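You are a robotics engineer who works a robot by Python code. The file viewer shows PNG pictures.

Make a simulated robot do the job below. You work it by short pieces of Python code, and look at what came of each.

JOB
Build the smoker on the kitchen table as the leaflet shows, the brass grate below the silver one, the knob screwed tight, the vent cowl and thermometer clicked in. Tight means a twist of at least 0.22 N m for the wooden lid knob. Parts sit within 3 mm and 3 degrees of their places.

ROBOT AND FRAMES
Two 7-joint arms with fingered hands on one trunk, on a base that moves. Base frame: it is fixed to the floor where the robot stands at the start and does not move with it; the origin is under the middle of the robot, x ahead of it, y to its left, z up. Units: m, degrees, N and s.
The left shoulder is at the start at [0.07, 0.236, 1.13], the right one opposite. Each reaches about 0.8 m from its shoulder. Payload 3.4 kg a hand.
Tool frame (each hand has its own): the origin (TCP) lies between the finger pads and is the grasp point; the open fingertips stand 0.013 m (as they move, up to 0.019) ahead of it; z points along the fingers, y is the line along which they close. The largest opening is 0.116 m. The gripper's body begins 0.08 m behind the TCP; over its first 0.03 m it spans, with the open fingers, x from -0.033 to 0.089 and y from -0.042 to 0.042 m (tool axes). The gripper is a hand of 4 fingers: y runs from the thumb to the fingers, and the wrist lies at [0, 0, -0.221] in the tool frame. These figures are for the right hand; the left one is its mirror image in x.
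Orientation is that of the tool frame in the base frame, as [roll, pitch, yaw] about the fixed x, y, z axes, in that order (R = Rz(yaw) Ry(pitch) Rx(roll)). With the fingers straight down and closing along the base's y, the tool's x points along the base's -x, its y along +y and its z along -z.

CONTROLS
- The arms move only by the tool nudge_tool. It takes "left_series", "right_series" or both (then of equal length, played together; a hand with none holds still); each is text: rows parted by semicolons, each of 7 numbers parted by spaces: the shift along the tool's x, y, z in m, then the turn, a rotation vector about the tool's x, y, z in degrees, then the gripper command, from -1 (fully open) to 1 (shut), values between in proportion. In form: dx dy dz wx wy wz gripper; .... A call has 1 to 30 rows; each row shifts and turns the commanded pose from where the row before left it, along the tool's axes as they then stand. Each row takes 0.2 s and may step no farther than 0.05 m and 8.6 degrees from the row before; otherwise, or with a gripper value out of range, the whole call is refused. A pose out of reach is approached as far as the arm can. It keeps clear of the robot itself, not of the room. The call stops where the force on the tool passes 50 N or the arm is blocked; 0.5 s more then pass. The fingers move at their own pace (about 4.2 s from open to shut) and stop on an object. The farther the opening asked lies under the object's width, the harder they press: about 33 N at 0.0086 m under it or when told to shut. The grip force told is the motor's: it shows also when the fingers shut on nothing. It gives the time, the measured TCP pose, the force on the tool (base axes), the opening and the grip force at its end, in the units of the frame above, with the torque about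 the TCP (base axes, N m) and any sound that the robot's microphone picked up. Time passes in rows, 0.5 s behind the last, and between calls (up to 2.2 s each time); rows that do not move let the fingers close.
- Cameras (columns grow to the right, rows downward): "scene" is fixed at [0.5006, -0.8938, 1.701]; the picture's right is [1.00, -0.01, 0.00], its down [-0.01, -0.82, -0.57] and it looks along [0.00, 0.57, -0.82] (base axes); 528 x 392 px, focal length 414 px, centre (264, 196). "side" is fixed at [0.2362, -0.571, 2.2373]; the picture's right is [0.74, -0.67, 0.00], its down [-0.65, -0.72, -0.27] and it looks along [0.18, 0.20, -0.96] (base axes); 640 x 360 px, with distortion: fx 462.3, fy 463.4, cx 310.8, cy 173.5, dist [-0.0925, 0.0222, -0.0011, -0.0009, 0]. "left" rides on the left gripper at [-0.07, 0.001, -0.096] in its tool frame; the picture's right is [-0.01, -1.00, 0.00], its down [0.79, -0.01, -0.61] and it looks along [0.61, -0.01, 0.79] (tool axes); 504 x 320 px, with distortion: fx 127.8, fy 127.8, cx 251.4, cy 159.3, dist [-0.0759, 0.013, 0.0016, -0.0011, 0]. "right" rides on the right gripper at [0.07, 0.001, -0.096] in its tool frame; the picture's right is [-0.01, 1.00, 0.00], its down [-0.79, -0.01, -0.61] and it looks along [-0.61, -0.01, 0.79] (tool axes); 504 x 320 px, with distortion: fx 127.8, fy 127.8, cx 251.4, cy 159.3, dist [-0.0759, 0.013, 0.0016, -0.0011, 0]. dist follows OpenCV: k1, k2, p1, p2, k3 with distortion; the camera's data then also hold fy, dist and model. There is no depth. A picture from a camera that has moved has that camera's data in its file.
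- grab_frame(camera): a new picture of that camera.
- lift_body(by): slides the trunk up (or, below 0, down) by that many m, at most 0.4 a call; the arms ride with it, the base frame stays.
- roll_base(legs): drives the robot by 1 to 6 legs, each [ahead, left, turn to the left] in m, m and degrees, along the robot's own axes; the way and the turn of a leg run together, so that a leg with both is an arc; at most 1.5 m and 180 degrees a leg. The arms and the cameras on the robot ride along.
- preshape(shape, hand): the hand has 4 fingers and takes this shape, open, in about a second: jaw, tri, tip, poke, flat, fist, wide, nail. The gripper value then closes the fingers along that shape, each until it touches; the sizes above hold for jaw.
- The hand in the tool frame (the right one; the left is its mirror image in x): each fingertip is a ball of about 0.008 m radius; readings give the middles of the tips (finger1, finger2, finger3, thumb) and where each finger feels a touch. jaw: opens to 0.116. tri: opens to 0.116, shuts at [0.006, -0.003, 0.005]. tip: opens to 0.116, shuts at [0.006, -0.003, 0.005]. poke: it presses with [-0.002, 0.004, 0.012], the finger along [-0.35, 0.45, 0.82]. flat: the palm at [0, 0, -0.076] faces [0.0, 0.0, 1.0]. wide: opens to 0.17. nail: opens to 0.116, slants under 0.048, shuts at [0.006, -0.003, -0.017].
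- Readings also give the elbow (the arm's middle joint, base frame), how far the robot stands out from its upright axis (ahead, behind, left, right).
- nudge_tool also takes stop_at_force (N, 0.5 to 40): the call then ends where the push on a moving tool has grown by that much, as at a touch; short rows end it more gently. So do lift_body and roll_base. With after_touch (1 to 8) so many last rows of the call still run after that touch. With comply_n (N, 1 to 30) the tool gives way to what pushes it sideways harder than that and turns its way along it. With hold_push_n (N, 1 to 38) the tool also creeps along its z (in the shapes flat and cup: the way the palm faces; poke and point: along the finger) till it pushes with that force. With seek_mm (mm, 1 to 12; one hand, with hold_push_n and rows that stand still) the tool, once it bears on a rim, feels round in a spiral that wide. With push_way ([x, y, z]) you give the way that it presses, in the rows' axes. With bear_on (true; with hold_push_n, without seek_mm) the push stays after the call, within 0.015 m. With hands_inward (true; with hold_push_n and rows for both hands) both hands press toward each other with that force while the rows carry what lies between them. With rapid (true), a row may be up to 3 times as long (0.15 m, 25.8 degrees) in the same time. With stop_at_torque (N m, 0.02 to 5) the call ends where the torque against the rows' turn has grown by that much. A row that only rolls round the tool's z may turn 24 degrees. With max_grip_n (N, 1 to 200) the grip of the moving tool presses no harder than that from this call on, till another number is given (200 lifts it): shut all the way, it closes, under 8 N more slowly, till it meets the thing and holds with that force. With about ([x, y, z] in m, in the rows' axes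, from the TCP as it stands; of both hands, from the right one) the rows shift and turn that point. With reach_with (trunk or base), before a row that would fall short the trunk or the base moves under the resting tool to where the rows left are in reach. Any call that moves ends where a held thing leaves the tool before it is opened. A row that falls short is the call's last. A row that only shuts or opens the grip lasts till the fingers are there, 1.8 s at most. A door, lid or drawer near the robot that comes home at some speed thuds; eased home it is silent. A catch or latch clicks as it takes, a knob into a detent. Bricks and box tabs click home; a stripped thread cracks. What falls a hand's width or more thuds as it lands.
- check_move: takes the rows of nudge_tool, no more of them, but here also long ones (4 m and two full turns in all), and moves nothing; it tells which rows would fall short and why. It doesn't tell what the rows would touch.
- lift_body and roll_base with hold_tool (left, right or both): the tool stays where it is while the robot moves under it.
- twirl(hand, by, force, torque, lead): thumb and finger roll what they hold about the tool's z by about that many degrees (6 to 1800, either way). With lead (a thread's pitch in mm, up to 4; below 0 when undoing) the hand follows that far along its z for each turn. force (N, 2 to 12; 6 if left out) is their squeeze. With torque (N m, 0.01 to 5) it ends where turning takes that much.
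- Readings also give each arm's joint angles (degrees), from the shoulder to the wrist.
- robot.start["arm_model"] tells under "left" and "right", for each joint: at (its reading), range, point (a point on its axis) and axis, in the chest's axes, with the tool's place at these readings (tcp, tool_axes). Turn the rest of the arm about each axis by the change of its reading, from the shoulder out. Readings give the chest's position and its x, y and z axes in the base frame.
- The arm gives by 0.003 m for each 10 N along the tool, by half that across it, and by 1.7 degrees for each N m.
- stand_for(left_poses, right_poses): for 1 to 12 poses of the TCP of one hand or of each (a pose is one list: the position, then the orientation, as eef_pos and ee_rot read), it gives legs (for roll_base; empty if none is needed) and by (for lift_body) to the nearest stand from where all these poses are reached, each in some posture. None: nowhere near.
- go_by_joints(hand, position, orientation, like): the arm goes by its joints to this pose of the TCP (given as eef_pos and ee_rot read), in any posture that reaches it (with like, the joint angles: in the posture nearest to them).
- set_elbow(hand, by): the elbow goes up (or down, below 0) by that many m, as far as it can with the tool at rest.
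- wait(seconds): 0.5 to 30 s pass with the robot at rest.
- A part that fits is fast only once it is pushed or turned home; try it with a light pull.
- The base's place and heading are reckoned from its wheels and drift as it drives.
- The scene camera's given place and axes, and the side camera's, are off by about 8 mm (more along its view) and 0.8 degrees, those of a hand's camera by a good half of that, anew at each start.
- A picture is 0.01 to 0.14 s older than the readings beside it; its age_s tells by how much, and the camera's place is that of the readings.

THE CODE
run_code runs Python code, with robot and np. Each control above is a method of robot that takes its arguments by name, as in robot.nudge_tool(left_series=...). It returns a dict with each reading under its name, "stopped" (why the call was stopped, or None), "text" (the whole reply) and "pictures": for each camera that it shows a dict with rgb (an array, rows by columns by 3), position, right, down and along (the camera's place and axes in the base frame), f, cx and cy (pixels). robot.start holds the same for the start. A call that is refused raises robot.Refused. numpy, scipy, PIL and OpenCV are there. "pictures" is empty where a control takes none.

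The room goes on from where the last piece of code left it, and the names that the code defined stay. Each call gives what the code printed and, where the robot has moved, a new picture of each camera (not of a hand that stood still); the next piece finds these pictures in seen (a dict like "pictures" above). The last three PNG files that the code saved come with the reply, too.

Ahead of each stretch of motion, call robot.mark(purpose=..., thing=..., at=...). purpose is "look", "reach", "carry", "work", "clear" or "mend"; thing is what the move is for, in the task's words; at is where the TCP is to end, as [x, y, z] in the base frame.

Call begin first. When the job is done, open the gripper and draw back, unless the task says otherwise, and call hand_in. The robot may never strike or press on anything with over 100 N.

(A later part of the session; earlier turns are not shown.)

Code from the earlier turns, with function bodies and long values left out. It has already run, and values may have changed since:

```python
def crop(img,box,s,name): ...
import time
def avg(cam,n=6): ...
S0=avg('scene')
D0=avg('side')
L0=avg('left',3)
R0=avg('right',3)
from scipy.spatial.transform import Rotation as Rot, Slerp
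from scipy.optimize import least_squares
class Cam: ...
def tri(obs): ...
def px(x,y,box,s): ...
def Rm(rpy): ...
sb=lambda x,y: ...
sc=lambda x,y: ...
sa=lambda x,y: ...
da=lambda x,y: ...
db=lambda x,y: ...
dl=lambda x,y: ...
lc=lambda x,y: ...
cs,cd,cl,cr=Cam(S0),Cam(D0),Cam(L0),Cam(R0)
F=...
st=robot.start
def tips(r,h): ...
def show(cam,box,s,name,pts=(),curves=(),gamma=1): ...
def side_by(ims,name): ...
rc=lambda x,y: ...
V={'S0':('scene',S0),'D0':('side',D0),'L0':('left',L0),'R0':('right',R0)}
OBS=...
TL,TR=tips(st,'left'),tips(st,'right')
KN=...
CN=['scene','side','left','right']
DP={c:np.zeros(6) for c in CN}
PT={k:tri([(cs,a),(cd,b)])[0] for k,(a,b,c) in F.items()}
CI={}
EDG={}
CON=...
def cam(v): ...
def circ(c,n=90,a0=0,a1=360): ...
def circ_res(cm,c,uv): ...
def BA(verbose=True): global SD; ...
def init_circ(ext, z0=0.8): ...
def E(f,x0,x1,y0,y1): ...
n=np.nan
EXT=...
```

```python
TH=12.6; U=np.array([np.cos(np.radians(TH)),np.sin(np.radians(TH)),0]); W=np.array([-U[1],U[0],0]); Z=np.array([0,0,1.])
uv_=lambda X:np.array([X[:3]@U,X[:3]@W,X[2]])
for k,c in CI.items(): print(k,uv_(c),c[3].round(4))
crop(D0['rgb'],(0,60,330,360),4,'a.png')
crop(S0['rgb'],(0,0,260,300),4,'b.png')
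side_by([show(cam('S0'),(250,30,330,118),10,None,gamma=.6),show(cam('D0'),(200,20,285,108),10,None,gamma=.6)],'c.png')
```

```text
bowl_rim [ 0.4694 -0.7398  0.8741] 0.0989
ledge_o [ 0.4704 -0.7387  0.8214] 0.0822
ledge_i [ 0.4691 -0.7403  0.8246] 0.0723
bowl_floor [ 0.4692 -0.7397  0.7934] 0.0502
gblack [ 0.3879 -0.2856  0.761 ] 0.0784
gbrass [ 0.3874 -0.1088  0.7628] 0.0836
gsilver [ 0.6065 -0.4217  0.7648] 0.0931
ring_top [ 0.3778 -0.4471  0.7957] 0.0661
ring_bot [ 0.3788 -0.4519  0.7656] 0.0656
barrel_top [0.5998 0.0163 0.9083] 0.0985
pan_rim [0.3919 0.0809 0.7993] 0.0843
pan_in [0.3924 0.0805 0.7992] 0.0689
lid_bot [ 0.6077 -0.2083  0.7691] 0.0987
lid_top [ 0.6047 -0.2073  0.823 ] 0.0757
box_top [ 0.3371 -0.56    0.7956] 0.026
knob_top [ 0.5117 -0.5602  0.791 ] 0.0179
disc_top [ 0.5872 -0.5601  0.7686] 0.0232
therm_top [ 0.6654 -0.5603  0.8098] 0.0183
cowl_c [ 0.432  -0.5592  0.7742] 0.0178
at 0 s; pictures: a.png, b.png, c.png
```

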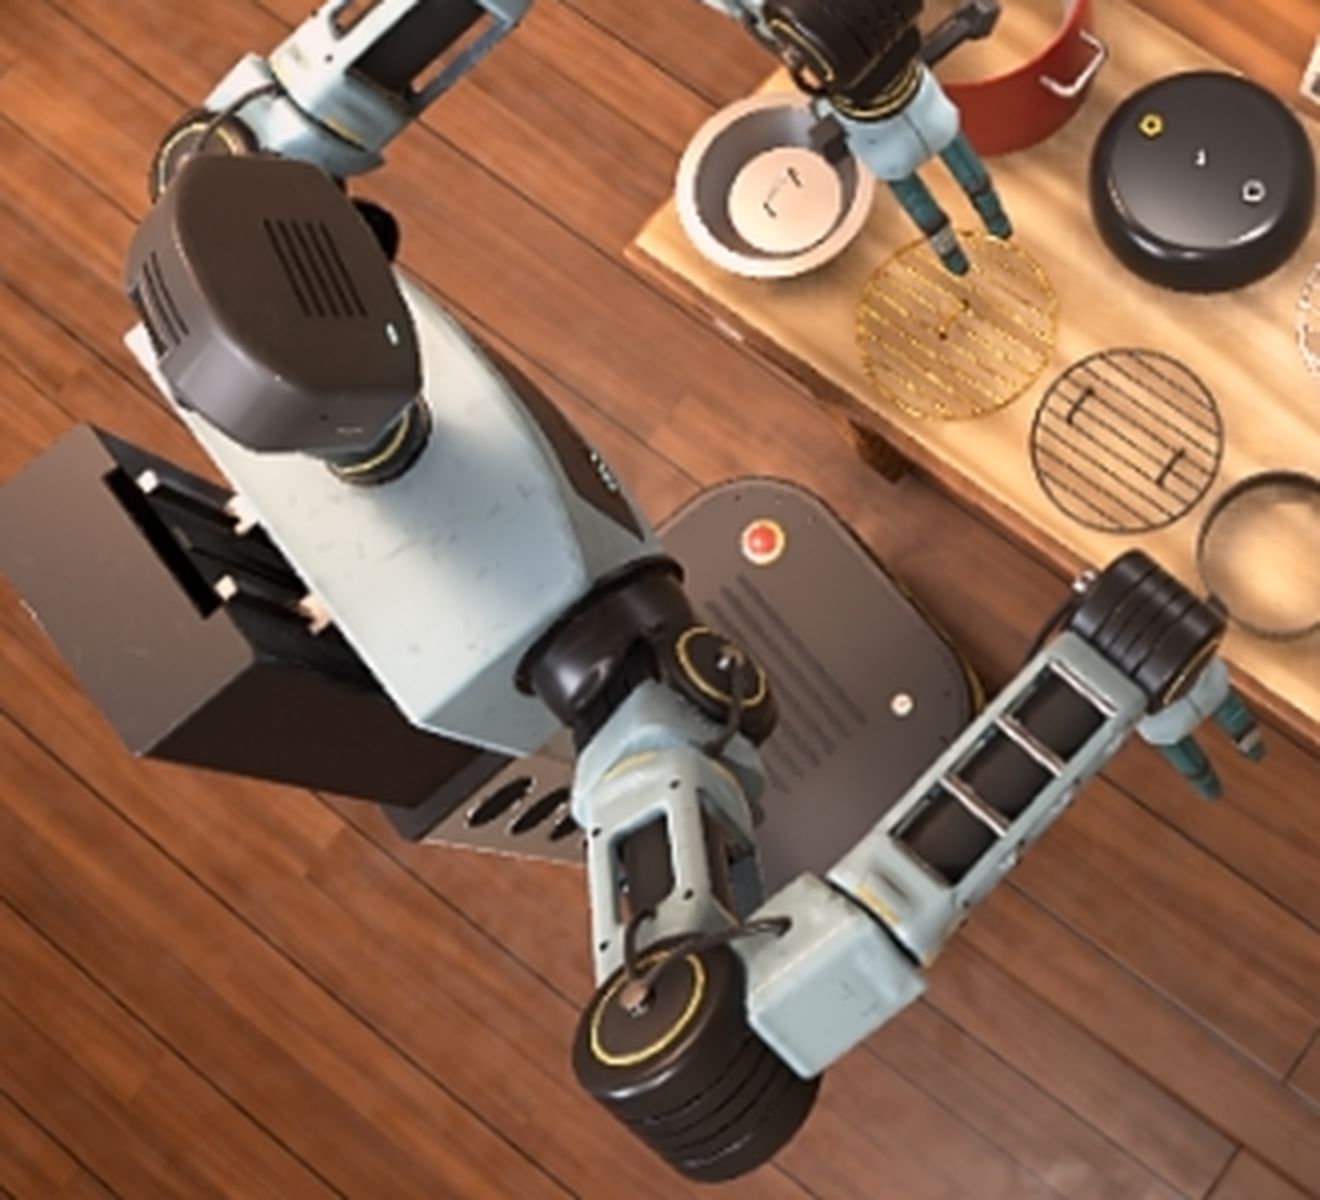

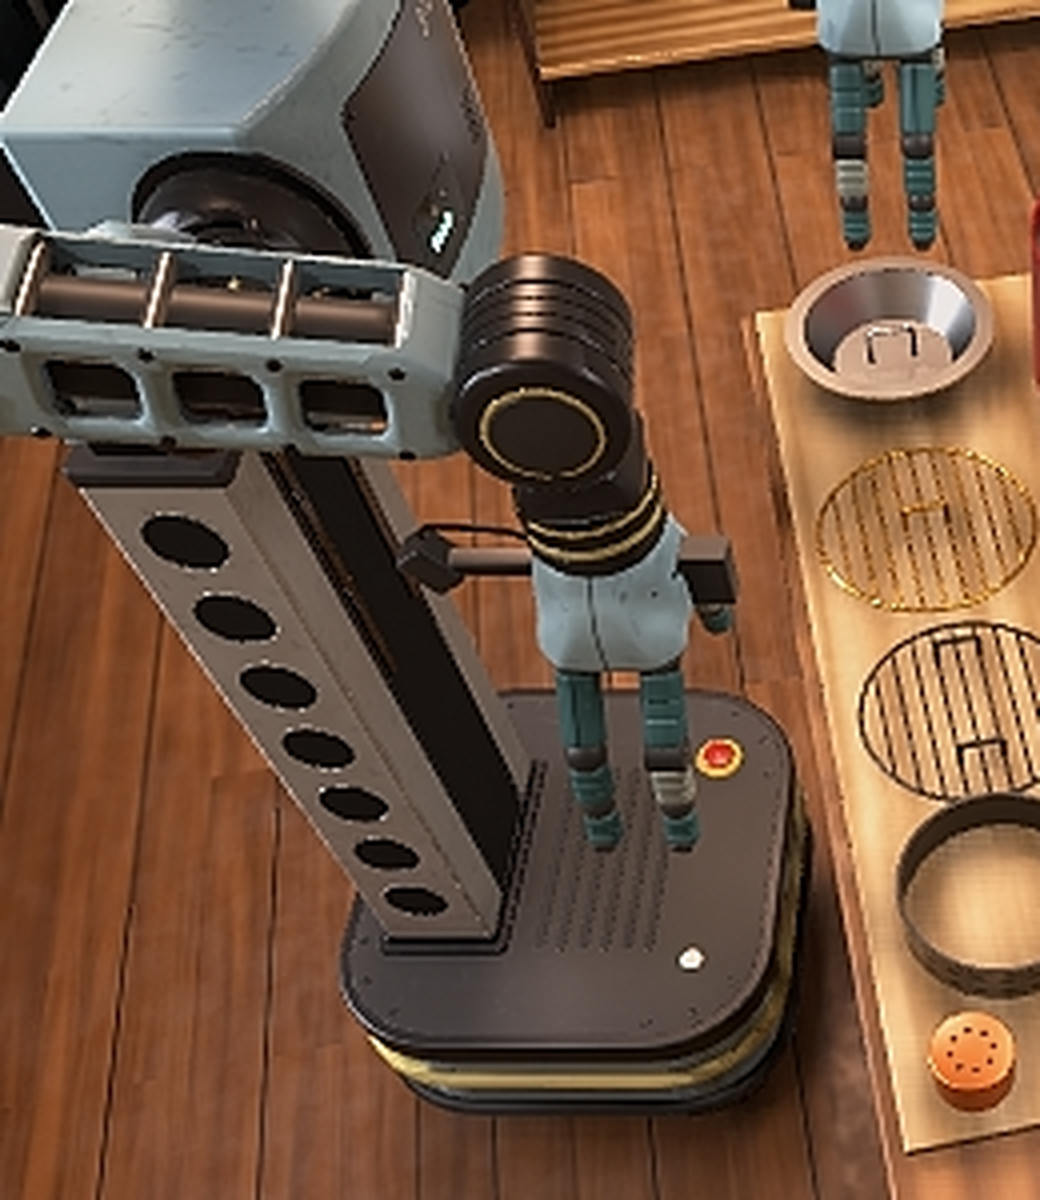

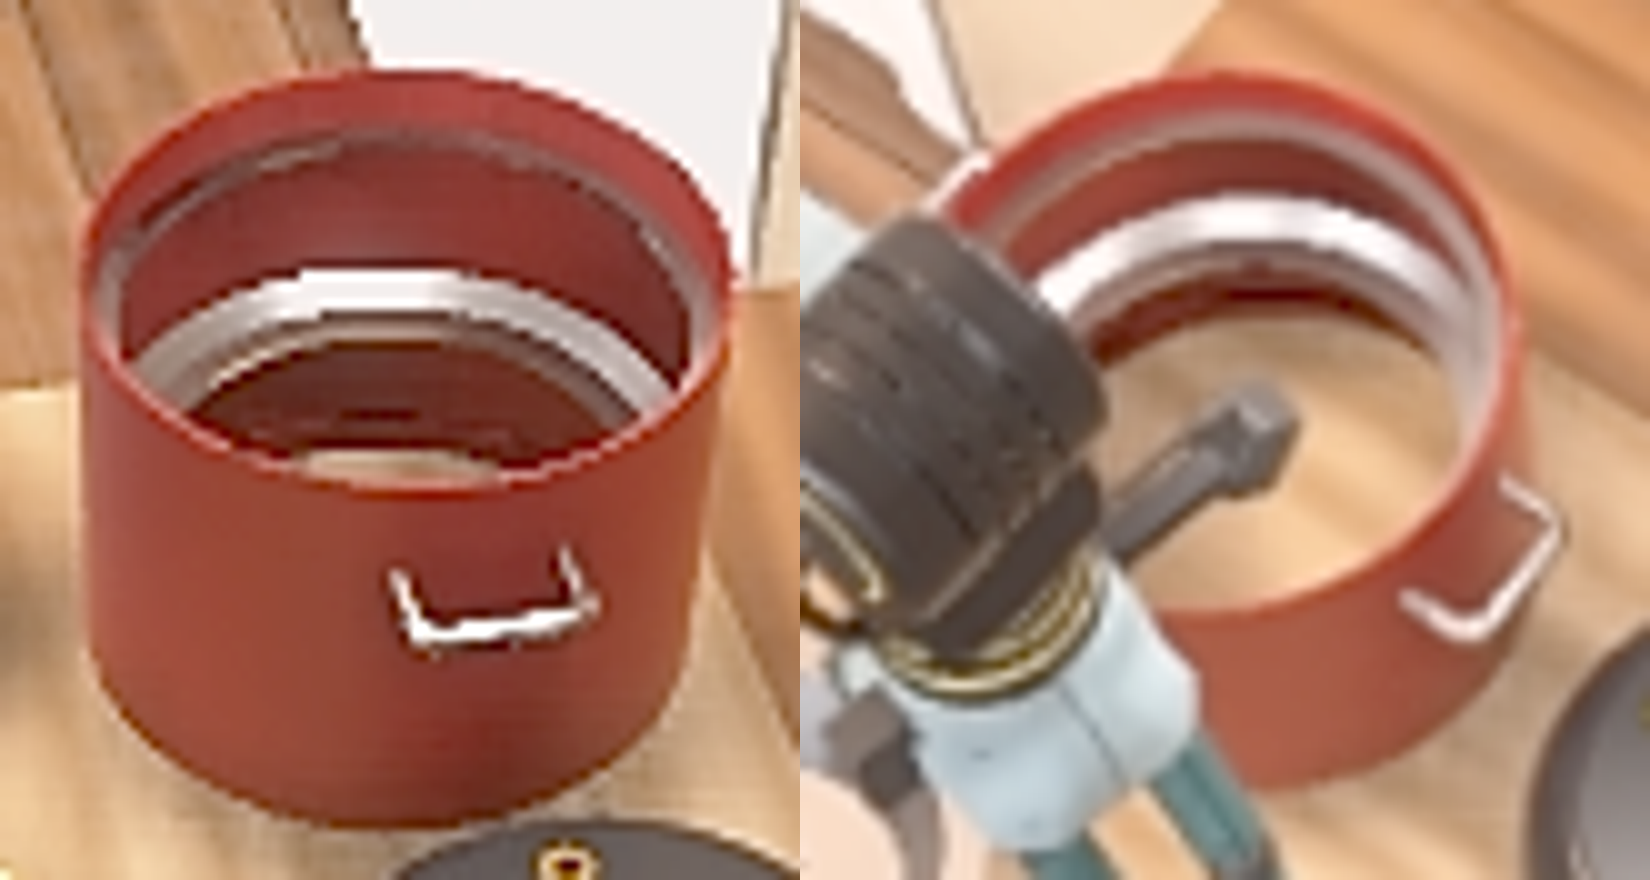

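```python
cs,cd,cl,cr=cam('S0'),cam('D0'),cam('L0'),cam('R0')
d4=lambda x,y:px(x,y,(0,60),4); s4=lambda x,y:px(x,y,(0,0),4)
print('leg foot',uv_(cd.onz(d4(893,483),0)),uv_(cd.onz(d4(865,462),0)),uv_(cr.onz(rc(778,25),0)),uv_(cr.onz(rc(776,50),0)),'other',uv_(cr.onz(rc(250,160),0)))
print('estop',tri([(cs,s4(718,757)),(cd,d4(763,541))]),tri([(cs,s4(691,958)),(cd,d4(902,704))]))
print('base front',cs.onz(s4(805,850),.15),cs.onz(s4(600,1090),.15),cs.onz(s4(600,690),.25))
print('chest front',tri([(cs,s4(442,231)),(cd,d4(609,479))]))
print('chest top corner',tri([(cs,s4(237,135)),(cd,d4(585,580))]),tri([(cs,s4(2,140)),(cd,d4(413,720))]))
print('table edge',uv_(cs.onz(s4(742,320),.755)),uv_(cs.onz(s4(893,1195),.755)))
print('cooler',uv_(cd.onz([368,345],.35)),uv_(cd.onz([355,358],0.35)), uv_(cr.onz([192,75],0)),uv_(cr.onz([173,25],0)))
print('bluebox',uv_(cd.onz([475,250],.8)),uv_(cd.onz([505,195],.8)))
# barrel ledges (centre fixed)
s10=lambda x,y:px(x,y,(250,30),10); d10=lambda x,y:px(x-800,y,(200,20),10)
bc=CI['barrel_top']
def fit_zr(c,obs,z0,r0):
    s=least_squares(lambda x:np.concatenate([circ_res(cm,[c[0],c[1],x[0],x[1]],np.array(uv)) for cm,uv in obs]),[z0,r0]); return s.x,s.fun.round(1)
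print('upper ledge outer',fit_zr(bc,[(cs,[s10(400,126)]),(cd,[d10(1250,108)]),(cl,[lc(200,110),lc(300,195)])],.88,.096))
print('upper ledge inner',fit_zr(bc,[(cs,[s10(400,145),s10(122,290),s10(692,320)]),(cd,[d10(1250,137)])],.88,.09))
print('funnel top',fit_zr(bc,[(cs,[s10(400,268),s10(135,368),s10(672,385)]),(cd,[d10(1250,194)])],.85,.096))
print('funnel bot',fit_zr(bc,[(cs,[s10(400,313),s10(170,405),s10(642,415)]),(cd,[d10(1250,238)])],.83,.086))
print('ledge in',fit_zr(bc,[(cs,[s10(400,338),s10(190,418),s10(618,430)]),(cd,[d10(1250,262)])],.83,.08))
print('bottom',fit_zr(bc,[(cs,[s10(400,449)]),(cd,[d10(1270,308),d10(1110,362)]),(cl,[lc(345,85),lc(400,170)])],.76,.09))
print('outer bottom',fit_zr(bc,[(cs,[s10(400,830),s10(88,620),s10(703,620)]),(cd,[d10(1250,792)]),(cl,[lc(643,70)])],.77,.098))
for a,b in [((395,572),(1405,598)),((567,548),(1503,482)),((420,636),(1476,636)),((590,608),(1558,522))]:
    X,e=tri([(cs,s10(*a)),(cd,d10(*b))]); print('handle',uv_(X)-uv_(bc),e)
for a,b in [(sb(293,816),da(588,770)),(sb(358,805),da(614,735)),(sb(328,969),da(702,847)),(sb(398,960),da(727,811))]:
    X,e=tri([(cs,a),(cd,b)]); print('gh',uv_(X)-uv_(CI['gblack']),e)
for p in [sc(405,1140),sc(865,1290)]:
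    X=cs.onz(p,.76)-CI['bowl_rim'][:3]; print('foot',X,np.degrees(np.arctan2(X[1],X[0])))
X=cr.onz(rc(386,438),.76)-CI['bowl_rim'][:3]; print('foot',X,np.degrees(np.arctan2(X[1],X[0])))
```

```text
leg foot [0.3204 0.0894 0.    ] [0.3216 0.1351 0.    ] [0.3299 0.0908 0.    ] [0.3749 0.0897 0.    ] other [ 0.3371 -1.0409  0.    ]
estop (array([0.1376, 0.1209, 0.2534]), array([ 0.0523, -0.0297, -0.0191,  0.0595])) (array([ 0.1374, -0.1199,  0.2499]), array([-0.0886,  0.0539,  0.0287, -0.1113]))
base front [0.2216 0.0679 0.15  ] [ 0.0395 -0.2162  0.15  ] [-0.0041  0.2135  0.25  ]
chest front (array([ 0.129 , -0.0577,  1.0609]), array([-0.5826,  0.3279,  0.2312, -0.7004]))
chest top corner (array([ 0.0915, -0.1577,  1.197 ]), array([ 0.5324, -0.3177, -0.1951,  0.6955])) (array([-0.0336, -0.1515,  1.1896]), array([ 0.1815, -0.1185, -0.0516,  0.2472]))
table edge [0.2758 0.1682 0.755 ] [ 0.2756 -0.6227  0.755 ]
cooler [ 0.0865 -0.8856  0.35  ] [ 0.0176 -0.871   0.35  ] [ 0.0927 -0.9124  0.    ] [-0.2089 -0.8984  0.    ]
bluebox [ 0.5149 -0.9407  0.8   ] [ 0.7236 -0.9341  0.8   ]
upper ledge outer (array([0.8898, 0.0951]), array([ 0.3, -0.5, -0.2,  0.4]))
upper ledge inner (array([0.8873, 0.0875]), array([ 0. , -0.1,  0.1, -0. ]))
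funnel top (array([0.8338, 0.097 ]), array([-0. ,  0.5,  0. , -0.5]))
funnel bot (array([0.8255, 0.0849]), array([ 0. ,  0.9, -0.5, -0.5]))
ledge in (array([0.8203, 0.0788]), array([-0. ,  0.8, -0.3, -0.5]))
bottom (array([0.7588, 0.0994]), array([ 0.2,  0.2, -0.3, -0.4,  0.4]))
outer bottom (array([0.7758, 0.0986]), array([-0.7,  0.1, -1.1, -0.1,  1.2]))
handle [-0.027  -0.0913 -0.0349] [-0.1915  0.0771  0.1211 -0.1946]
handle [ 0.0249 -0.0927 -0.0347] [-0.2375  0.0914  0.1572 -0.2372]
handle [-0.0256 -0.1182 -0.0357] [ 0.0819 -0.033  -0.0523  0.0839]
handle [ 0.0258 -0.1143 -0.0392] [-0.3701  0.1425  0.2467 -0.3723]
gh [-0.0157  0.0446  0.0243] [ 0.1903 -0.0937 -0.0988  0.2229]
gh [0.0149 0.0456 0.0225] [-0.0981  0.0471  0.0528 -0.1134]
gh [-0.0158 -0.0471  0.0255] [ 0.2883 -0.1441 -0.1514  0.3522]
gh [ 0.0159 -0.0447  0.0188] [-0.0444  0.0216  0.0242 -0.0534]
foot [-0.0992 -0.0248 -0.1141] -165.95369906261868
foot [ 0.0655 -0.0775 -0.1141] -49.80715994077274
foot [ 0.0252  0.0959 -0.1141] 75.29393782782614
at 0 s; pictures: none, as the robot has not moved
```

```python
AM=robot.start['arm_model']
def fk(h,q,allp=False):
    m=AM[h]; R=np.eye(3); t=np.zeros(3); pts=[]
    for a,p,q0,qi in zip(m['axis'],m['point'],m['at'],q):
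        a=np.array(a);p=np.array(p); pts.append(R@p+t); Ri=Rot.from_rotvec(a/np.linalg.norm(a)*np.radians(qi-q0)).as_matrix()
        t=t+R@(p-Ri@p); R=R@Ri
    o=(R@np.array(m['tcp'])+t, R@np.array(m['tool_axes']).T)
    return o+(np.array(pts),) if allp else o
def ik(h,p,R,chest,q0):
    lo,hi=np.array(AM[h]['range']).T; q0=np.clip(q0,lo+3.1,hi-3.1)
    def r(q):
        a,b=fk(h,q); return np.r_[(a+chest-p)*1000,np.degrees(Rot.from_matrix(b@R.T).as_rotvec())*3,(q-q0)*.003,((q-(lo+hi)/2)/((hi-lo)/2))**5*.6]
    s=least_squares(r,q0,bounds=(lo+3,hi-3)); return s.x,np.linalg.norm(s.fun[:6])
def Rd(yaw): return Rm([180,0,180+yaw])   # fingers down; yaw 0 = closing along base y
last=robot.start
def pose(h): return np.array(last[h+'_eef_pos'],float),Rm(last[h+'_ee_rot'])
G={'left':-1.,'right':-1.}
def gval(w,full=.116): return float(np.clip(1-2*w/full,-1,1))
def dense(p0,R0,wps,rad=.04):
    # wps: list of (pos,R or None); corners rounded; turn spread over the way up to each given R
    P=[p0]+[np.array(w[0],float) for w in wps]; pts=[P[0]]; idx=[0]
    for i in range(1,len(P)):
        if i<len(P)-1:
            a=P[i-1]-P[i];b=P[i+1]-P[i];la,lb=np.linalg.norm(a),np.linalg.norm(b); rr=wps[i-1][2] if len(wps[i-1])>2 else rad
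            A=P[i]+a/max(la,1e-9)*min(rr,la*(.5 if i>1 else .9));B=P[i]+b/max(lb,1e-9)*min(rr,lb*(.5 if i<len(P)-2 else .9))
            s=pts[-1]; pts+=[s+(A-s)*t for t in np.linspace(0,1,41)[1:]]
            pts+=[(1-t)**2*A+2*t*(1-t)*P[i]+t*t*B for t in np.linspace(0,1,21)[1:]]; idx.append(len(pts)-11)
        else:
            s=pts[-1]; pts+=[s+(P[i]-s)*t for t in np.linspace(0,1,41)[1:]]; idx.append(len(pts)-1)
    pts=np.array(pts); s=np.r_[0,np.cumsum(np.linalg.norm(np.diff(pts,axis=0),axis=1)+1e-7)]
    ks=[0];Rs=[R0]
    for i,w in enumerate(wps):
        if w[1] is not None: ks.append(s[idx[i+1]]);Rs.append(w[1])
    if ks[-1]<s[-1]: ks.append(s[-1]);Rs.append(Rs[-1])
    return pts,Slerp(ks,Rot.from_matrix(np.array(Rs)))(s)
def cost(pts,Rs,v,w):
    return np.r_[0,np.cumsum(np.maximum(np.linalg.norm(np.diff(pts,axis=0),axis=1)/v,np.degrees((Rs[:-1].inv()*Rs[1:]).magnitude())/w)+1e-9)]
def prof(n):
    v=np.minimum(1,np.minimum(np.arange(n)+.7,n-np.arange(n)-.5)/2.5); return np.r_[0,np.cumsum(v)]
def sample(pts,Rs,c,n):
    t=prof(n); t=np.clip(t/t[-1]*c[-1],0,c[-1])
    return np.array([np.interp(t,c,pts[:,k]) for k in range(3)]).T,Slerp(c,Rs)(t).as_matrix()
def rows_of(P,R,g):
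    g=np.broadcast_to(g,(len(P)-1,))
    return [np.r_[R[i].T@(P[i+1]-P[i]),np.degrees(Rot.from_matrix(R[i].T@R[i+1]).as_rotvec()),g[i]] for i in range(len(P)-1)]
txt=lambda rows:'; '.join(' '.join('%.5f'%x for x in r) for r in rows)
def plan(wp,g={},v=.042,w=7.5,nmin=1,rad=.04):
    D={h:dense(*pose(h),wp[h],rad) for h in wp}; C={h:cost(*D[h],v,w) for h in wp}
    n=nmin
    while prof(n)[-1]<max(c[-1] for c in C.values()): n+=1
    return {h:rows_of(*sample(*D[h],C[h],n),g.get(h,G[h])) for h in wp}
def brief(r,hs=('left','right')):
    print('t',r.get('clock'),'stopped:',r['stopped'],{k:v for k,v in r.items() if k not in robot.start and not k.startswith(('left','right'))})
    for h in hs: print(' ',h,{k[len(h)+1:]:v for k,v in r.items() if k.startswith(h) and k[len(h)+1:] not in('shape','fingertips')})
LOG=[]
def run(rows,quiet=False,**kw):
    global last
    r=robot.nudge_tool(**{h+'_series':txt(rows[h]) for h in rows},**kw); last={**last,**r}; LOG.append(r)
    for h in rows: G[h]=float(rows[h][-1][6])
    if not quiet: brief(r,list(rows))
    return r
def other(name,hs=('left','right'),**kw):
    global last
    r=getattr(robot,name)(**kw); last={**last,**r}; LOG.append(r); brief(r,hs); return r
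def check(rows): print(len(list(rows.values())[0]),'rows:',robot.check_move(**{h+'_series':txt(rows[h]) for h in rows})['text'])
BW=np.array([.6195,-.6196,0])
chest=np.array([.13,-.11,1.13]); q=np.array(last['right_joint angles'])
for nm,p,y in [('grate up',[.441,-.194,.9],TH),('grate',[.441,-.194,.78],TH),('bowl up',BW+[0,0,.93],TH),('bowl',BW+[0,0,.84],TH),('ring up',[.466,-.354,.93],TH),('ring',[.466,-.354,.785],TH),('box',[.451,-.473,.79],TH),('barrel',[.565,.05,.9],-10),('barrel',[.582,.049,.9],0),('barrel up',[.565,.05,1.04],-10)]:
    q,e=ik('right',np.array(p),Rd(y),chest,q); print(nm,q.round(0),round(e,1),(fk('right',q,True)[2][3]+chest))
q=np.array(last['left_joint angles'])
for p in [[.6,.243,1.05],[.6,.243,.9]]:
    q,e=ik('left',np.array(p),Rd(-10),chest,q); print(q.round(0),round(e,1))
print(robot.stand_for(right_poses=[[.441,-.194,.78,180,0,-167.4],[.6195,-.6196,.84,180,0,-167.4],[.6195,-.6196,.93,180,0,-167.4],[.466,-.354,.9,180,0,180],[.582,.049,.9,180,0,180]],left_poses=[[.582,.245,.9,180,0,180]])['text'])
```

```text
grate up [-63. 144.  64. 133. -80.  68. 168.] 3.3 [ 0.4139 -0.4842  1.2273]
grate [-63. 144.  39. 134. -99.  41. 169.] 45.5 [ 0.4143 -0.4905  1.2166]
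bowl up [-45. 123.  22.  71. -58.  73.  72.] 0.0 [ 0.3279 -0.5681  1.2237]
bowl [-56. 129.  14.  69. -47.  58.  68.] 0.0 [ 0.3592 -0.5539  1.2059]
ring up [-23. 122.  22. 136. -71.  66. 132.] 0.0 [ 0.2821 -0.5694  1.2643]
ring [-54. 130.  21. 130. -97.  46. 147.] 0.0 [ 0.3626 -0.5456  1.2199]
box [-22. 114. -13. 127. -93.  48. 118.] 0.0 [ 0.2632 -0.5971  1.2171]
barrel [-63. 144.  61. 120. -72.  33. 169.] 182.4 [ 0.4141 -0.4847  1.2262]
barrel [-63. 144.  62. 121. -80.  34. 169.] 184.0 [ 0.4141 -0.4846  1.2264]
barrel up [-63. 144.  78. 115. -65.  48. 169.] 162.2 [ 0.412  -0.4823  1.234 ]
[ 124.   63. -110.   92.  -74.  101.  -72.] 0.0
[ 100.   68. -104.   99.  -87.   85.  -70.] 0.0
legs: [[0.225, -0.15, 0.0], [0.0, 0.0, 15.0]]
by: 0.2
at 0 s; pictures: scene, side
```

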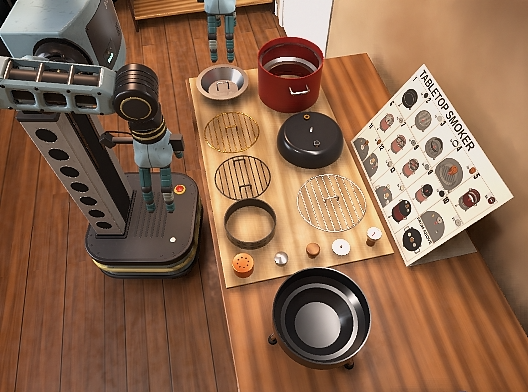

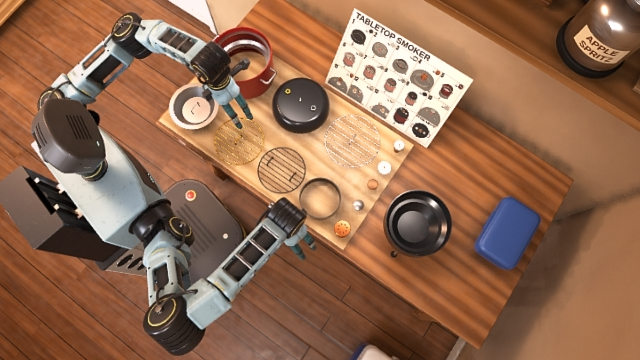

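```python
def rodr(a,th):
    K=np.array([[0,-a[2],a[1]],[a[2],0,-a[0]],[-a[1],a[0],0]]); return np.eye(3)+np.sin(th)[:,None,None]*K+(1-np.cos(th))[:,None,None]*(K@K)
def fkb(h,Q):
    m=AM[h]; n=len(Q); R=np.tile(np.eye(3),(n,1,1)); t=np.zeros((n,3)); P=[];A=[]
    for i in range(7):
        a=np.array(m['axis'][i]);a/=np.linalg.norm(a);p=np.array(m['point'][i]); P.append(R@p+t);A.append(R@a)
        Ri=rodr(a,np.radians(Q[:,i]-m['at'][i])); t=t+np.einsum('nij,nj->ni',R,p-Ri@p); R=R@Ri
    u,_,vt=np.linalg.svd(np.array(m['tool_axes']).T)
    return R@np.array(m['tcp'])+t,R@(u@vt),np.stack(P,1),np.stack(A,1)
def ikall(h,p,R,chest,head=0,n=120,Q0=None):
    Rh=Rm([0,0,head]); p=Rh.T@(np.array(p)-chest); R=Rh.T@R
    lo,hi=np.array(AM[h]['range']).T; Q=np.random.RandomState(0).uniform(lo,hi,(n,7)) if Q0 is None else np.array(Q0,float)
    if Q0 is None: Q[:,5]=np.abs(Q[:,5])
    for it in range(45):
        a,b,P,A=fkb(h,Q); e=np.c_[p-a,.2*Rot.from_matrix(R@b.transpose(0,2,1)).as_rotvec()]
        J=np.concatenate([np.cross(A,a[:,None]-P),.2*A],2).transpose(0,2,1)
        dq=np.degrees(np.einsum('nij,ni->nj',J,np.linalg.solve(J@J.transpose(0,2,1)+1e-4*np.eye(6),e[...,None])[...,0]))
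        dq*=np.minimum(1,25/np.maximum(np.abs(dq).max(1),1e-9))[:,None]; Q=np.clip(Q+dq,lo,hi)
    ok=(np.linalg.norm(e,axis=1)<5e-4)&(Q[:,5]>0); Q=Q[ok]; return Q,np.minimum(Q-lo,hi-Q).min(1),P[ok,3]@Rh.T+chest
def rep(h,lst,chest,head=0):
    for nm,p,y in lst:
        Q,m,El=ikall(h,p,Rd(y) if np.isscalar(y) else y,np.array(chest),head); s='%-10s'%nm
        for b in (Q[:,1]<90,Q[:,1]>=90):
            if b.any(): i=np.where(b)[0][m[b].argmax()]; s+=' | m%3.0f %s ez %.2f'%(m[i],Q[i].round().astype(int),El[i,2])
            else: s+=' | none'
        print(s)
lst=[('grate up',[.441,-.194,.9],TH),('grate',[.441,-.194,.78],TH),('bowl up',BW+[0,0,.93],TH),('bowl',BW+[0,0,.84],TH),('ring up',[.466,-.354,.93],TH),('ring',[.466,-.354,.785],TH),('box',[.451,-.473,.79],TH),('barrel',[.582,.049,.9],0),('barrel up',[.582,.049,1.04],0)]
for ch in [(.13,-.11,1.13),(.13,-.11,1.25),(.16,-.12,1.33)]:
    print(ch); rep('right',lst,ch)
```

```text
(0.13, -0.11, 1.13)
grate up   | m 11 [ 140   20 -135  133  -61   46  159] ez 1.32 | m  0 [-59 147  61 133 -77  65 168] ez 1.24
grate      | m 15 [  44   37  -73  126 -127  100  157] ez 0.97 | none
bowl up    | m 26 [ 104   70 -106   71  -85   89   78] ez 1.15 | m 21 [-45 122  23  71 -59  74  72] ez 1.22
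bowl       | m 38 [  90   69 -104   69  -85   77   77] ez 1.12 | m 11 [-55 133   6  69 -38  55  64] ez 1.22
ring up    | m  8 [ 141   70 -139  136  -79   79  136] ez 1.21 | m  8 [-55 106  58 136 -82  85 137] ez 1.18
ring       | m 14 [   7   54  -26  130 -127  101  125] ez 0.97 | m 10 [-50 137  16 130 -93  39 147] ez 1.24
box        | m 17 [ -26   62   13  127 -119   94  104] ez 1.01 | m 17 [ 105   94 -129  127 -106   72  113] ez 1.11
barrel     | m  3 [ 89 -20 -90  48 -91  89 159] ez 1.12 | none
barrel up  | none | none
(0.13, -0.11, 1.25)
grate up   | m 15 [  44   37  -73  126 -127  100  157] ez 1.09 | none
grate      | m 19 [  38   35  -83  110 -138   82  153] ez 1.06 | none
bowl up    | m 40 [ 80  68 -96  67 -88  75  77] ez 1.23 | m  6 [-60 140  -1  67 -24  49  57] ez 1.33
bowl       | m 50 [ 67  60 -92  55 -87  65  72] ez 1.19 | none
ring up    | m 11 [  11   57  -27  133 -122  103  127] ez 1.10 | m 11 [-53 122  28 133 -96  56 143] ez 1.32
ring       | m 30 [  29   61  -69  114 -130   72  132] ez 1.12 | none
box        | m 32 [ -17   61  -13  112 -129   74  104] ez 1.11 | none
barrel     | none | none
barrel up  | m  3 [ 92 -20 -90  48 -88  90 159] ez 1.26 | none
(0.16, -0.12, 1.33)
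grate up   | m 18 [  24   33  -70  120 -146   96  151] ez 1.11 | none
grate      | m  9 [  45   28 -104   98 -139   66  163] ez 1.15 | none
bowl up    | m 50 [ 66  69 -91  70 -90  65  79] ez 1.28 | none
bowl       | m 50 [ 49  56 -77  52 -94  59  72] ez 1.22 | none
ring up    | m 14 [  -9   43  -20  130 -144  100  117] ez 1.12 | m  0 [ -66  135   21  130 -113   41  162] ez 1.39
ring       | m 30 [  41   55  -96  104 -134   56  142] ez 1.19 | none
box        | m 37 [  29   71  -83  102 -127   47  122] ez 1.23 | m  0 [ 170  119  147  102 -134   60  109] ez 1.18
barrel     | none | none
barrel up  | m  3 [ 80 -20 -91  53 -99  86 164] ez 1.29 | none
at 0 s; pictures: none, as the robot has not moved
```

```python
t0=time.time()
def margin_batch(h,Pts):
    lo,hi=np.array(AM[h]['range']).T
    seeds=np.array([[j1,50,j3,90,-100,80,0] for j1,j3 in [(-10,-20),(20,-45),(45,-70),(60,-85),(75,-90),(90,-100),(110,-110),(130,-120),(145,-130)]],float); k=len(seeds)
    Q=np.tile(seeds,(len(Pts),1)); p=np.repeat(Pts,k,0)
    for it in range(16):
        a,b,P,A=fkb(h,Q); e=np.c_[p-a,.2*np.cross(b[:,:,2],[0,0,-1])[:,:2]]
        J=np.concatenate([np.cross(A,a[:,None]-P),.2*A[:,:,:2]],2).transpose(0,2,1)
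        dq=np.degrees(np.einsum('nij,ni->nj',J,np.linalg.solve(J@J.transpose(0,2,1)+1e-4*np.eye(5),e[...,None])[...,0]))
        dq*=np.minimum(1,25/np.maximum(np.abs(dq).max(1),1e-9))[:,None]; Q=np.clip(Q+dq,lo,hi)
    m=np.minimum(Q-lo,hi-Q); m[:,3]=np.minimum(Q[:,3]-22,144-Q[:,3]); m=m[:,:6].min(1); er=np.linalg.norm(e,axis=1)
    m=np.where(er<1e-3,m,-10-er*300); m[P[:,3,2]<p[:,2]+.13]=-50
    return m.reshape(-1,k).max(1)
gx=np.arange(.1,.71,.04);gy=np.arange(-.36,.81,.04);gz=np.arange(-.66,.01,.06)
Gd=np.stack(np.meshgrid(gx,gy,gz,indexing='ij'),-1)
MM=margin_batch('left',Gd.reshape(-1,3)).reshape(Gd.shape[:3]); print(time.time()-t0)
from scipy.interpolate import RegularGridInterpolator as RGI
mi=RGI((gx,gy,gz),MM,bounds_error=False,fill_value=-60)
def best(tasks,xs,ys,zs,hs,okf,top=4):
    S=np.stack(np.meshgrid(xs,ys,zs,indexing='ij'),-1).reshape(-1,3)
    for hd in hs:
        Sx=S[[okf(s,hd) for s in S]]
        m=np.array([mi(((np.array(p)-Sx)@Rm([0,0,hd]))*[1,1 if h=='left' else -1,1]) for h,p in tasks(hd)])
        for i in np.argsort(-m.min(0))[:top]: print(hd,Sx[i],m[:,i].round(0))
def okf(s,hd):
    C=np.array([uv_(s+Rm([0,0,hd])@[a,b,0]) for a in(-.12,.12) for b in(-.12,.12)])
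    d=np.hypot(np.maximum(.32-C[:,0],0),np.maximum(.09-C[:,1],0))
    return d.min()>.135 and C[:,1].min()>-.72 and uv_(s)[0]<.2
def dv(hd): return Rm([0,0,hd])[:,1]*.097
BR=np.array([.5818,.1468,0])
tA=lambda hd:[('right',p) for p in [[.441,-.194,.86],[.441,-.194,.78],BW+[0,0,.93],BW+[0,0,.84],[.466,-.354,.88],[.466,-.354,.785],[.451,-.473,.79],[.451,-.473,.92],BR-dv(hd)+[0,0,.895],BR-dv(hd)+[0,0,1.05]]]+[('left',BR+dv(hd)+[0,0,.895])]
best(tA,np.arange(0,.25,.02),np.arange(-.24,.02,.02),np.arange(1.13,1.35,.04),[0,6,12.6,20,28],okf,2)
print()
tC=lambda hd:[('right',BW-dv(hd)+[0,0,1.0]),('left',BW+dv(hd)+[0,0,1.0])]+[('left',p) for p in [[.365,.164,.79],[.402,-.022,.78],BW+[0,0,.93],BW+[0,0,1.11],[.684,-.279,.78],[.637,-.07,.83]]]+[('right',p) for p in [BW+[0,0,1.12],[.5436,-.4515,.775],[.695,-.4185,.77],[.7716,-.4017,.805]]]
best(tC,np.arange(.1,.36,.02),np.arange(-.62,-.3,.02),np.arange(1.13,1.35,.04),[-25,-12,0,6,12.6,20],okf,2)
```

```text
1.9077422618865967
0 [ 0.18 -0.1   1.25] [14. 26. 41. 47.  7. 22. 25.  8.  7.  9. 33.]
0 [ 0.2  -0.1   1.29] [17. 25. 46. 48.  9. 23. 28.  9.  7. 10. 33.]
6 [ 0.1  -0.08  1.21] [16. 26. 33. 26. 15. 25. 31. 18. 14. 15. 38.]
6 [ 0.1  -0.08  1.17] [12. 20. 32. 31. 12. 20. 26. 17. 15. 13. 36.]
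12.6 [ 0.08 -0.08  1.25] [18. 30. 30. 15. 18. 31. 37. 21. 20. 24. 42.]
12.6 [ 0.12 -0.1   1.29] [19. 28. 45. 31. 15. 29. 36. 16. 16. 24. 44.]
20 [ 0.12 -0.1   1.33] [20. 25. 44. 25. 17. 29. 40. 19. 24. 34. 43.]
20 [ 0.08 -0.1   1.29] [19. 29. 38. 16. 18. 33. 39. 20. 16. 31. 36.]
28 [ 0.1  -0.1   1.33] [18. 24. 39. 19. 17. 29. 37. 21. 33. 38. 31.]
28 [ 0.1  -0.12  1.33] [19. 25. 43. 28. 16. 27. 33. 18. 24. 37. 27.]

-25 [ 0.1  -0.54  1.13] [ 20.  27. -60. -60.  34.  20.  45.  43. -47. -57. -60. -60.]
-25 [ 0.3  -0.44  1.13] [ 22.  28. -60. -60.  34.  27.   4.   6.  26.  21.  -9. -42.]
-12 [ 0.14 -0.36  1.17] [ 29.  16.  23.   2. -27. -33.  43.  40.  23.  38. -14. -35.]
-12 [ 0.14 -0.36  1.21] [ 32.  17.  30.  11. -30. -32.  44.  44.  26.  37. -20. -37.]
0 [ 0.26 -0.46  1.17] [14. 29. 27.  8.  9.  7. 39. 31. 23. 31. 28. 12.]
0 [ 0.26 -0.46  1.21] [14. 29. 35. 14.  9.  8. 43. 35. 22. 34. 25.  7.]
6 [ 0.26 -0.52  1.13] [14. 33. 32. 15. 14. 11. 39. 38. 22. 31. 25. 10.]
6 [ 0.28 -0.52  1.13] [ 9. 33. 30. 14. 15. 13. 35. 35. 20. 30. 27. 17.]
12.6 [ 0.26 -0.54  1.17] [ 8. 30. 45. 26. 10.  9. 43. 42. 20. 32. 30. 19.]
12.6 [ 0.26 -0.54  1.13] [11. 30. 43. 21. 10.  7. 41. 37. 19. 31. 31. 22.]
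20 [ 0.26 -0.54  1.25] [ 4. 21. 36. 40. -5. -3. 42. 46.  6. 37. 36. 24.]
20 [ 0.26 -0.54  1.21] [ 4. 21. 44. 34. -2. -6. 43. 44. 10. 35. 39. 31.]
at 0 s; pictures: none, as the robot has not moved
```

```python
robot.mark(purpose='reach',thing='black charcoal grate',at=[0.441,-0.194,0.78])
r=other('roll_base',legs=[[0.095,-0.108,12.6]])
A1={c:avg(c,2) for c in CN}; rA1=dict(last)
r=other('lift_body',by=0.12)
print(r['text'])
```

```text
t 2.0 stopped: None {}
  left {'eef_pos': [0.5136, -0.056, 1.1097], 'ee_rot': [179.9, 0.0, -167.3], 'ft_force': [0.0, 0.6, 0.0], 'ft_torque': [-0.01, 0.02, -0.02], 'grip_width': 0.116, 'finger_force': 0.0, 'joint angles': [103.3, 1.7, -68.1, 78.0, -80.7, 114.2, -9.2], 'elbow': [0.3828, 0.1899, 1.2014]}
  right {'eef_pos': [0.4934, -0.4289, 1.0448], 'ee_rot': [-180.0, -0.1, -167.4], 'ft_force': [-0.6, 0.4, -1.0], 'ft_torque': [0.02, -0.01, -0.02], 'grip_width': 0.1159, 'finger_force': 0.1, 'joint angles': [26.9, 138.1, -23.3, 124.2, -48.2, 77.1, 98.0], 'elbow': [0.2031, -0.5135, 1.3185]}
t 4.0 stopped: None {}
  left {'eef_pos': [0.5151, -0.0565, 1.2283], 'ee_rot': [179.9, -0.1, -167.3], 'ft_force': [-0.8, 0.3, 0.3], 'ft_torque': [0.01, -0.01, 0.01], 'grip_width': 0.116, 'finger_force': 0.0, 'joint angles': [103.4, 1.8, -68.3, 78.1, -80.6, 114.0, -9.1], 'elbow': [0.3845, 0.1903, 1.3244]}
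  right {'eef_pos': [0.4953, -0.4276, 1.1625], 'ee_rot': [179.9, -0.1, -167.4], 'ft_force': [0.5, 0.2, -0.7], 'ft_torque': [-0.01, -0.01, 0.01], 'grip_width': 0.1159, 'finger_force': 0.0, 'joint angles': [26.7, 138.0, -23.3, 124.1, -48.2, 76.9, 97.9], 'elbow': [0.204, -0.5151, 1.4358]}
clock: 4.0
left_eef_pos: [0.5151, -0.0565, 1.2283]
left_ee_rot: [179.9, -0.1, -167.3]
left_ft_force: [-0.8, 0.3, 0.3]
left_ft_torque: [0.01, -0.01, 0.01]
left_grip_width: 0.116
left_finger_force: 0.0
left_shape: jaw
left_fingertips: [[-0.0194, 0.0662, 0.0051], [0.0194, 0.0662, 0.0046], [0.019, -0.0663, 0.0048], [-0.0195, -0.0664, 0.0049]]
left_joint angles: [103.4, 1.8, -68.3, 78.1, -80.6, 114.0, -9.1]
left_elbow: [0.3845, 0.1903, 1.3244]
right_eef_pos: [0.4953, -0.4276, 1.1625]
right_ee_rot: [179.9, -0.1, -167.4]
right_ft_force: [0.5, 0.2, -0.7]
right_ft_torque: [-0.01, -0.01, 0.01]
right_grip_width: 0.1159
right_finger_force: 0.0
right_shape: jaw
right_fingertips: [[0.0187, 0.0655, 0.0053], [-0.0189, 0.0655, 0.0047], [-0.019, -0.0656, 0.0048], [0.0193, -0.0663, 0.0045]]
right_joint angles: [26.7, 138.0, -23.3, 124.1, -48.2, 76.9, 97.9]
right_elbow: [0.204, -0.5151, 1.4358]
trunk travel left (down, up): [-0.756, 0.184]
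robot x, y, heading: [0.1047, -0.0959, 12.5]
stands out: [0.504, 0.263, 0.297, 0.498]
chest position: [0.1074, -0.098, 1.2488]
chest axes: [[0.9756, 0.2197, -0.0019], [-0.2197, 0.9756, 0.0014], [0.0022, -0.001, 1.0]]
at 4 s; pictures: scene, right, left, side
```

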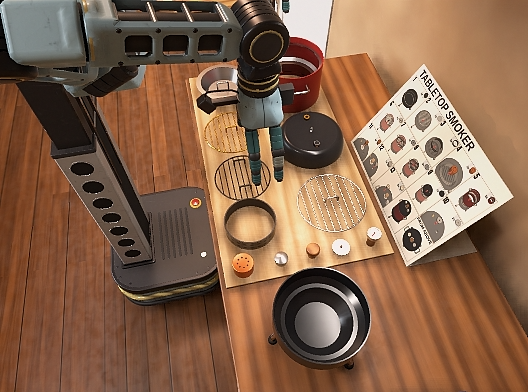

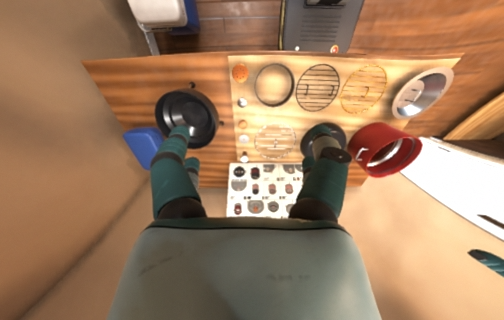

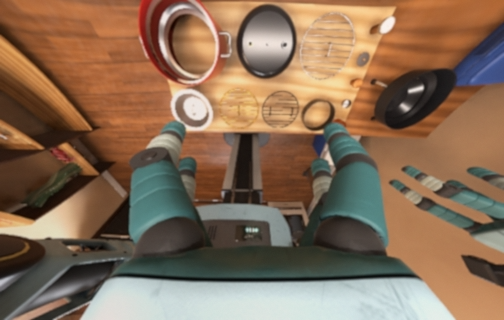

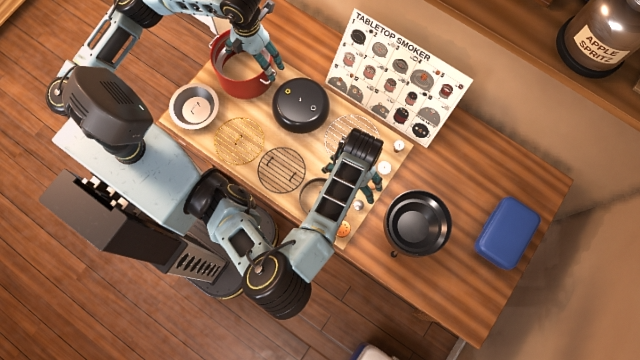

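```python
A2={c:avg(c,2) for c in CN}; rA2=dict(last)
V.update({'L1':('left',A1['left']),'R1':('right',A1['right']),'L2':('left',A2['left']),'R2':('right',A2['right'])})
allc=lambda:[circ(c,40) for k,c in CI.items()]
show(cam('L1'),(60,0,480,130),4,'a.png',curves=allc())
show(cam('R1'),(100,0,504,230),4,'b.png',curves=allc())
side_by([show(cam('R1'),(205,130,315,225),9,None),show(cam('L2'),(130,0,300,100),5,None,gamma=.7)],'c.png')
```

```text
at 4 s; pictures: a.png, b.png, c.png
```

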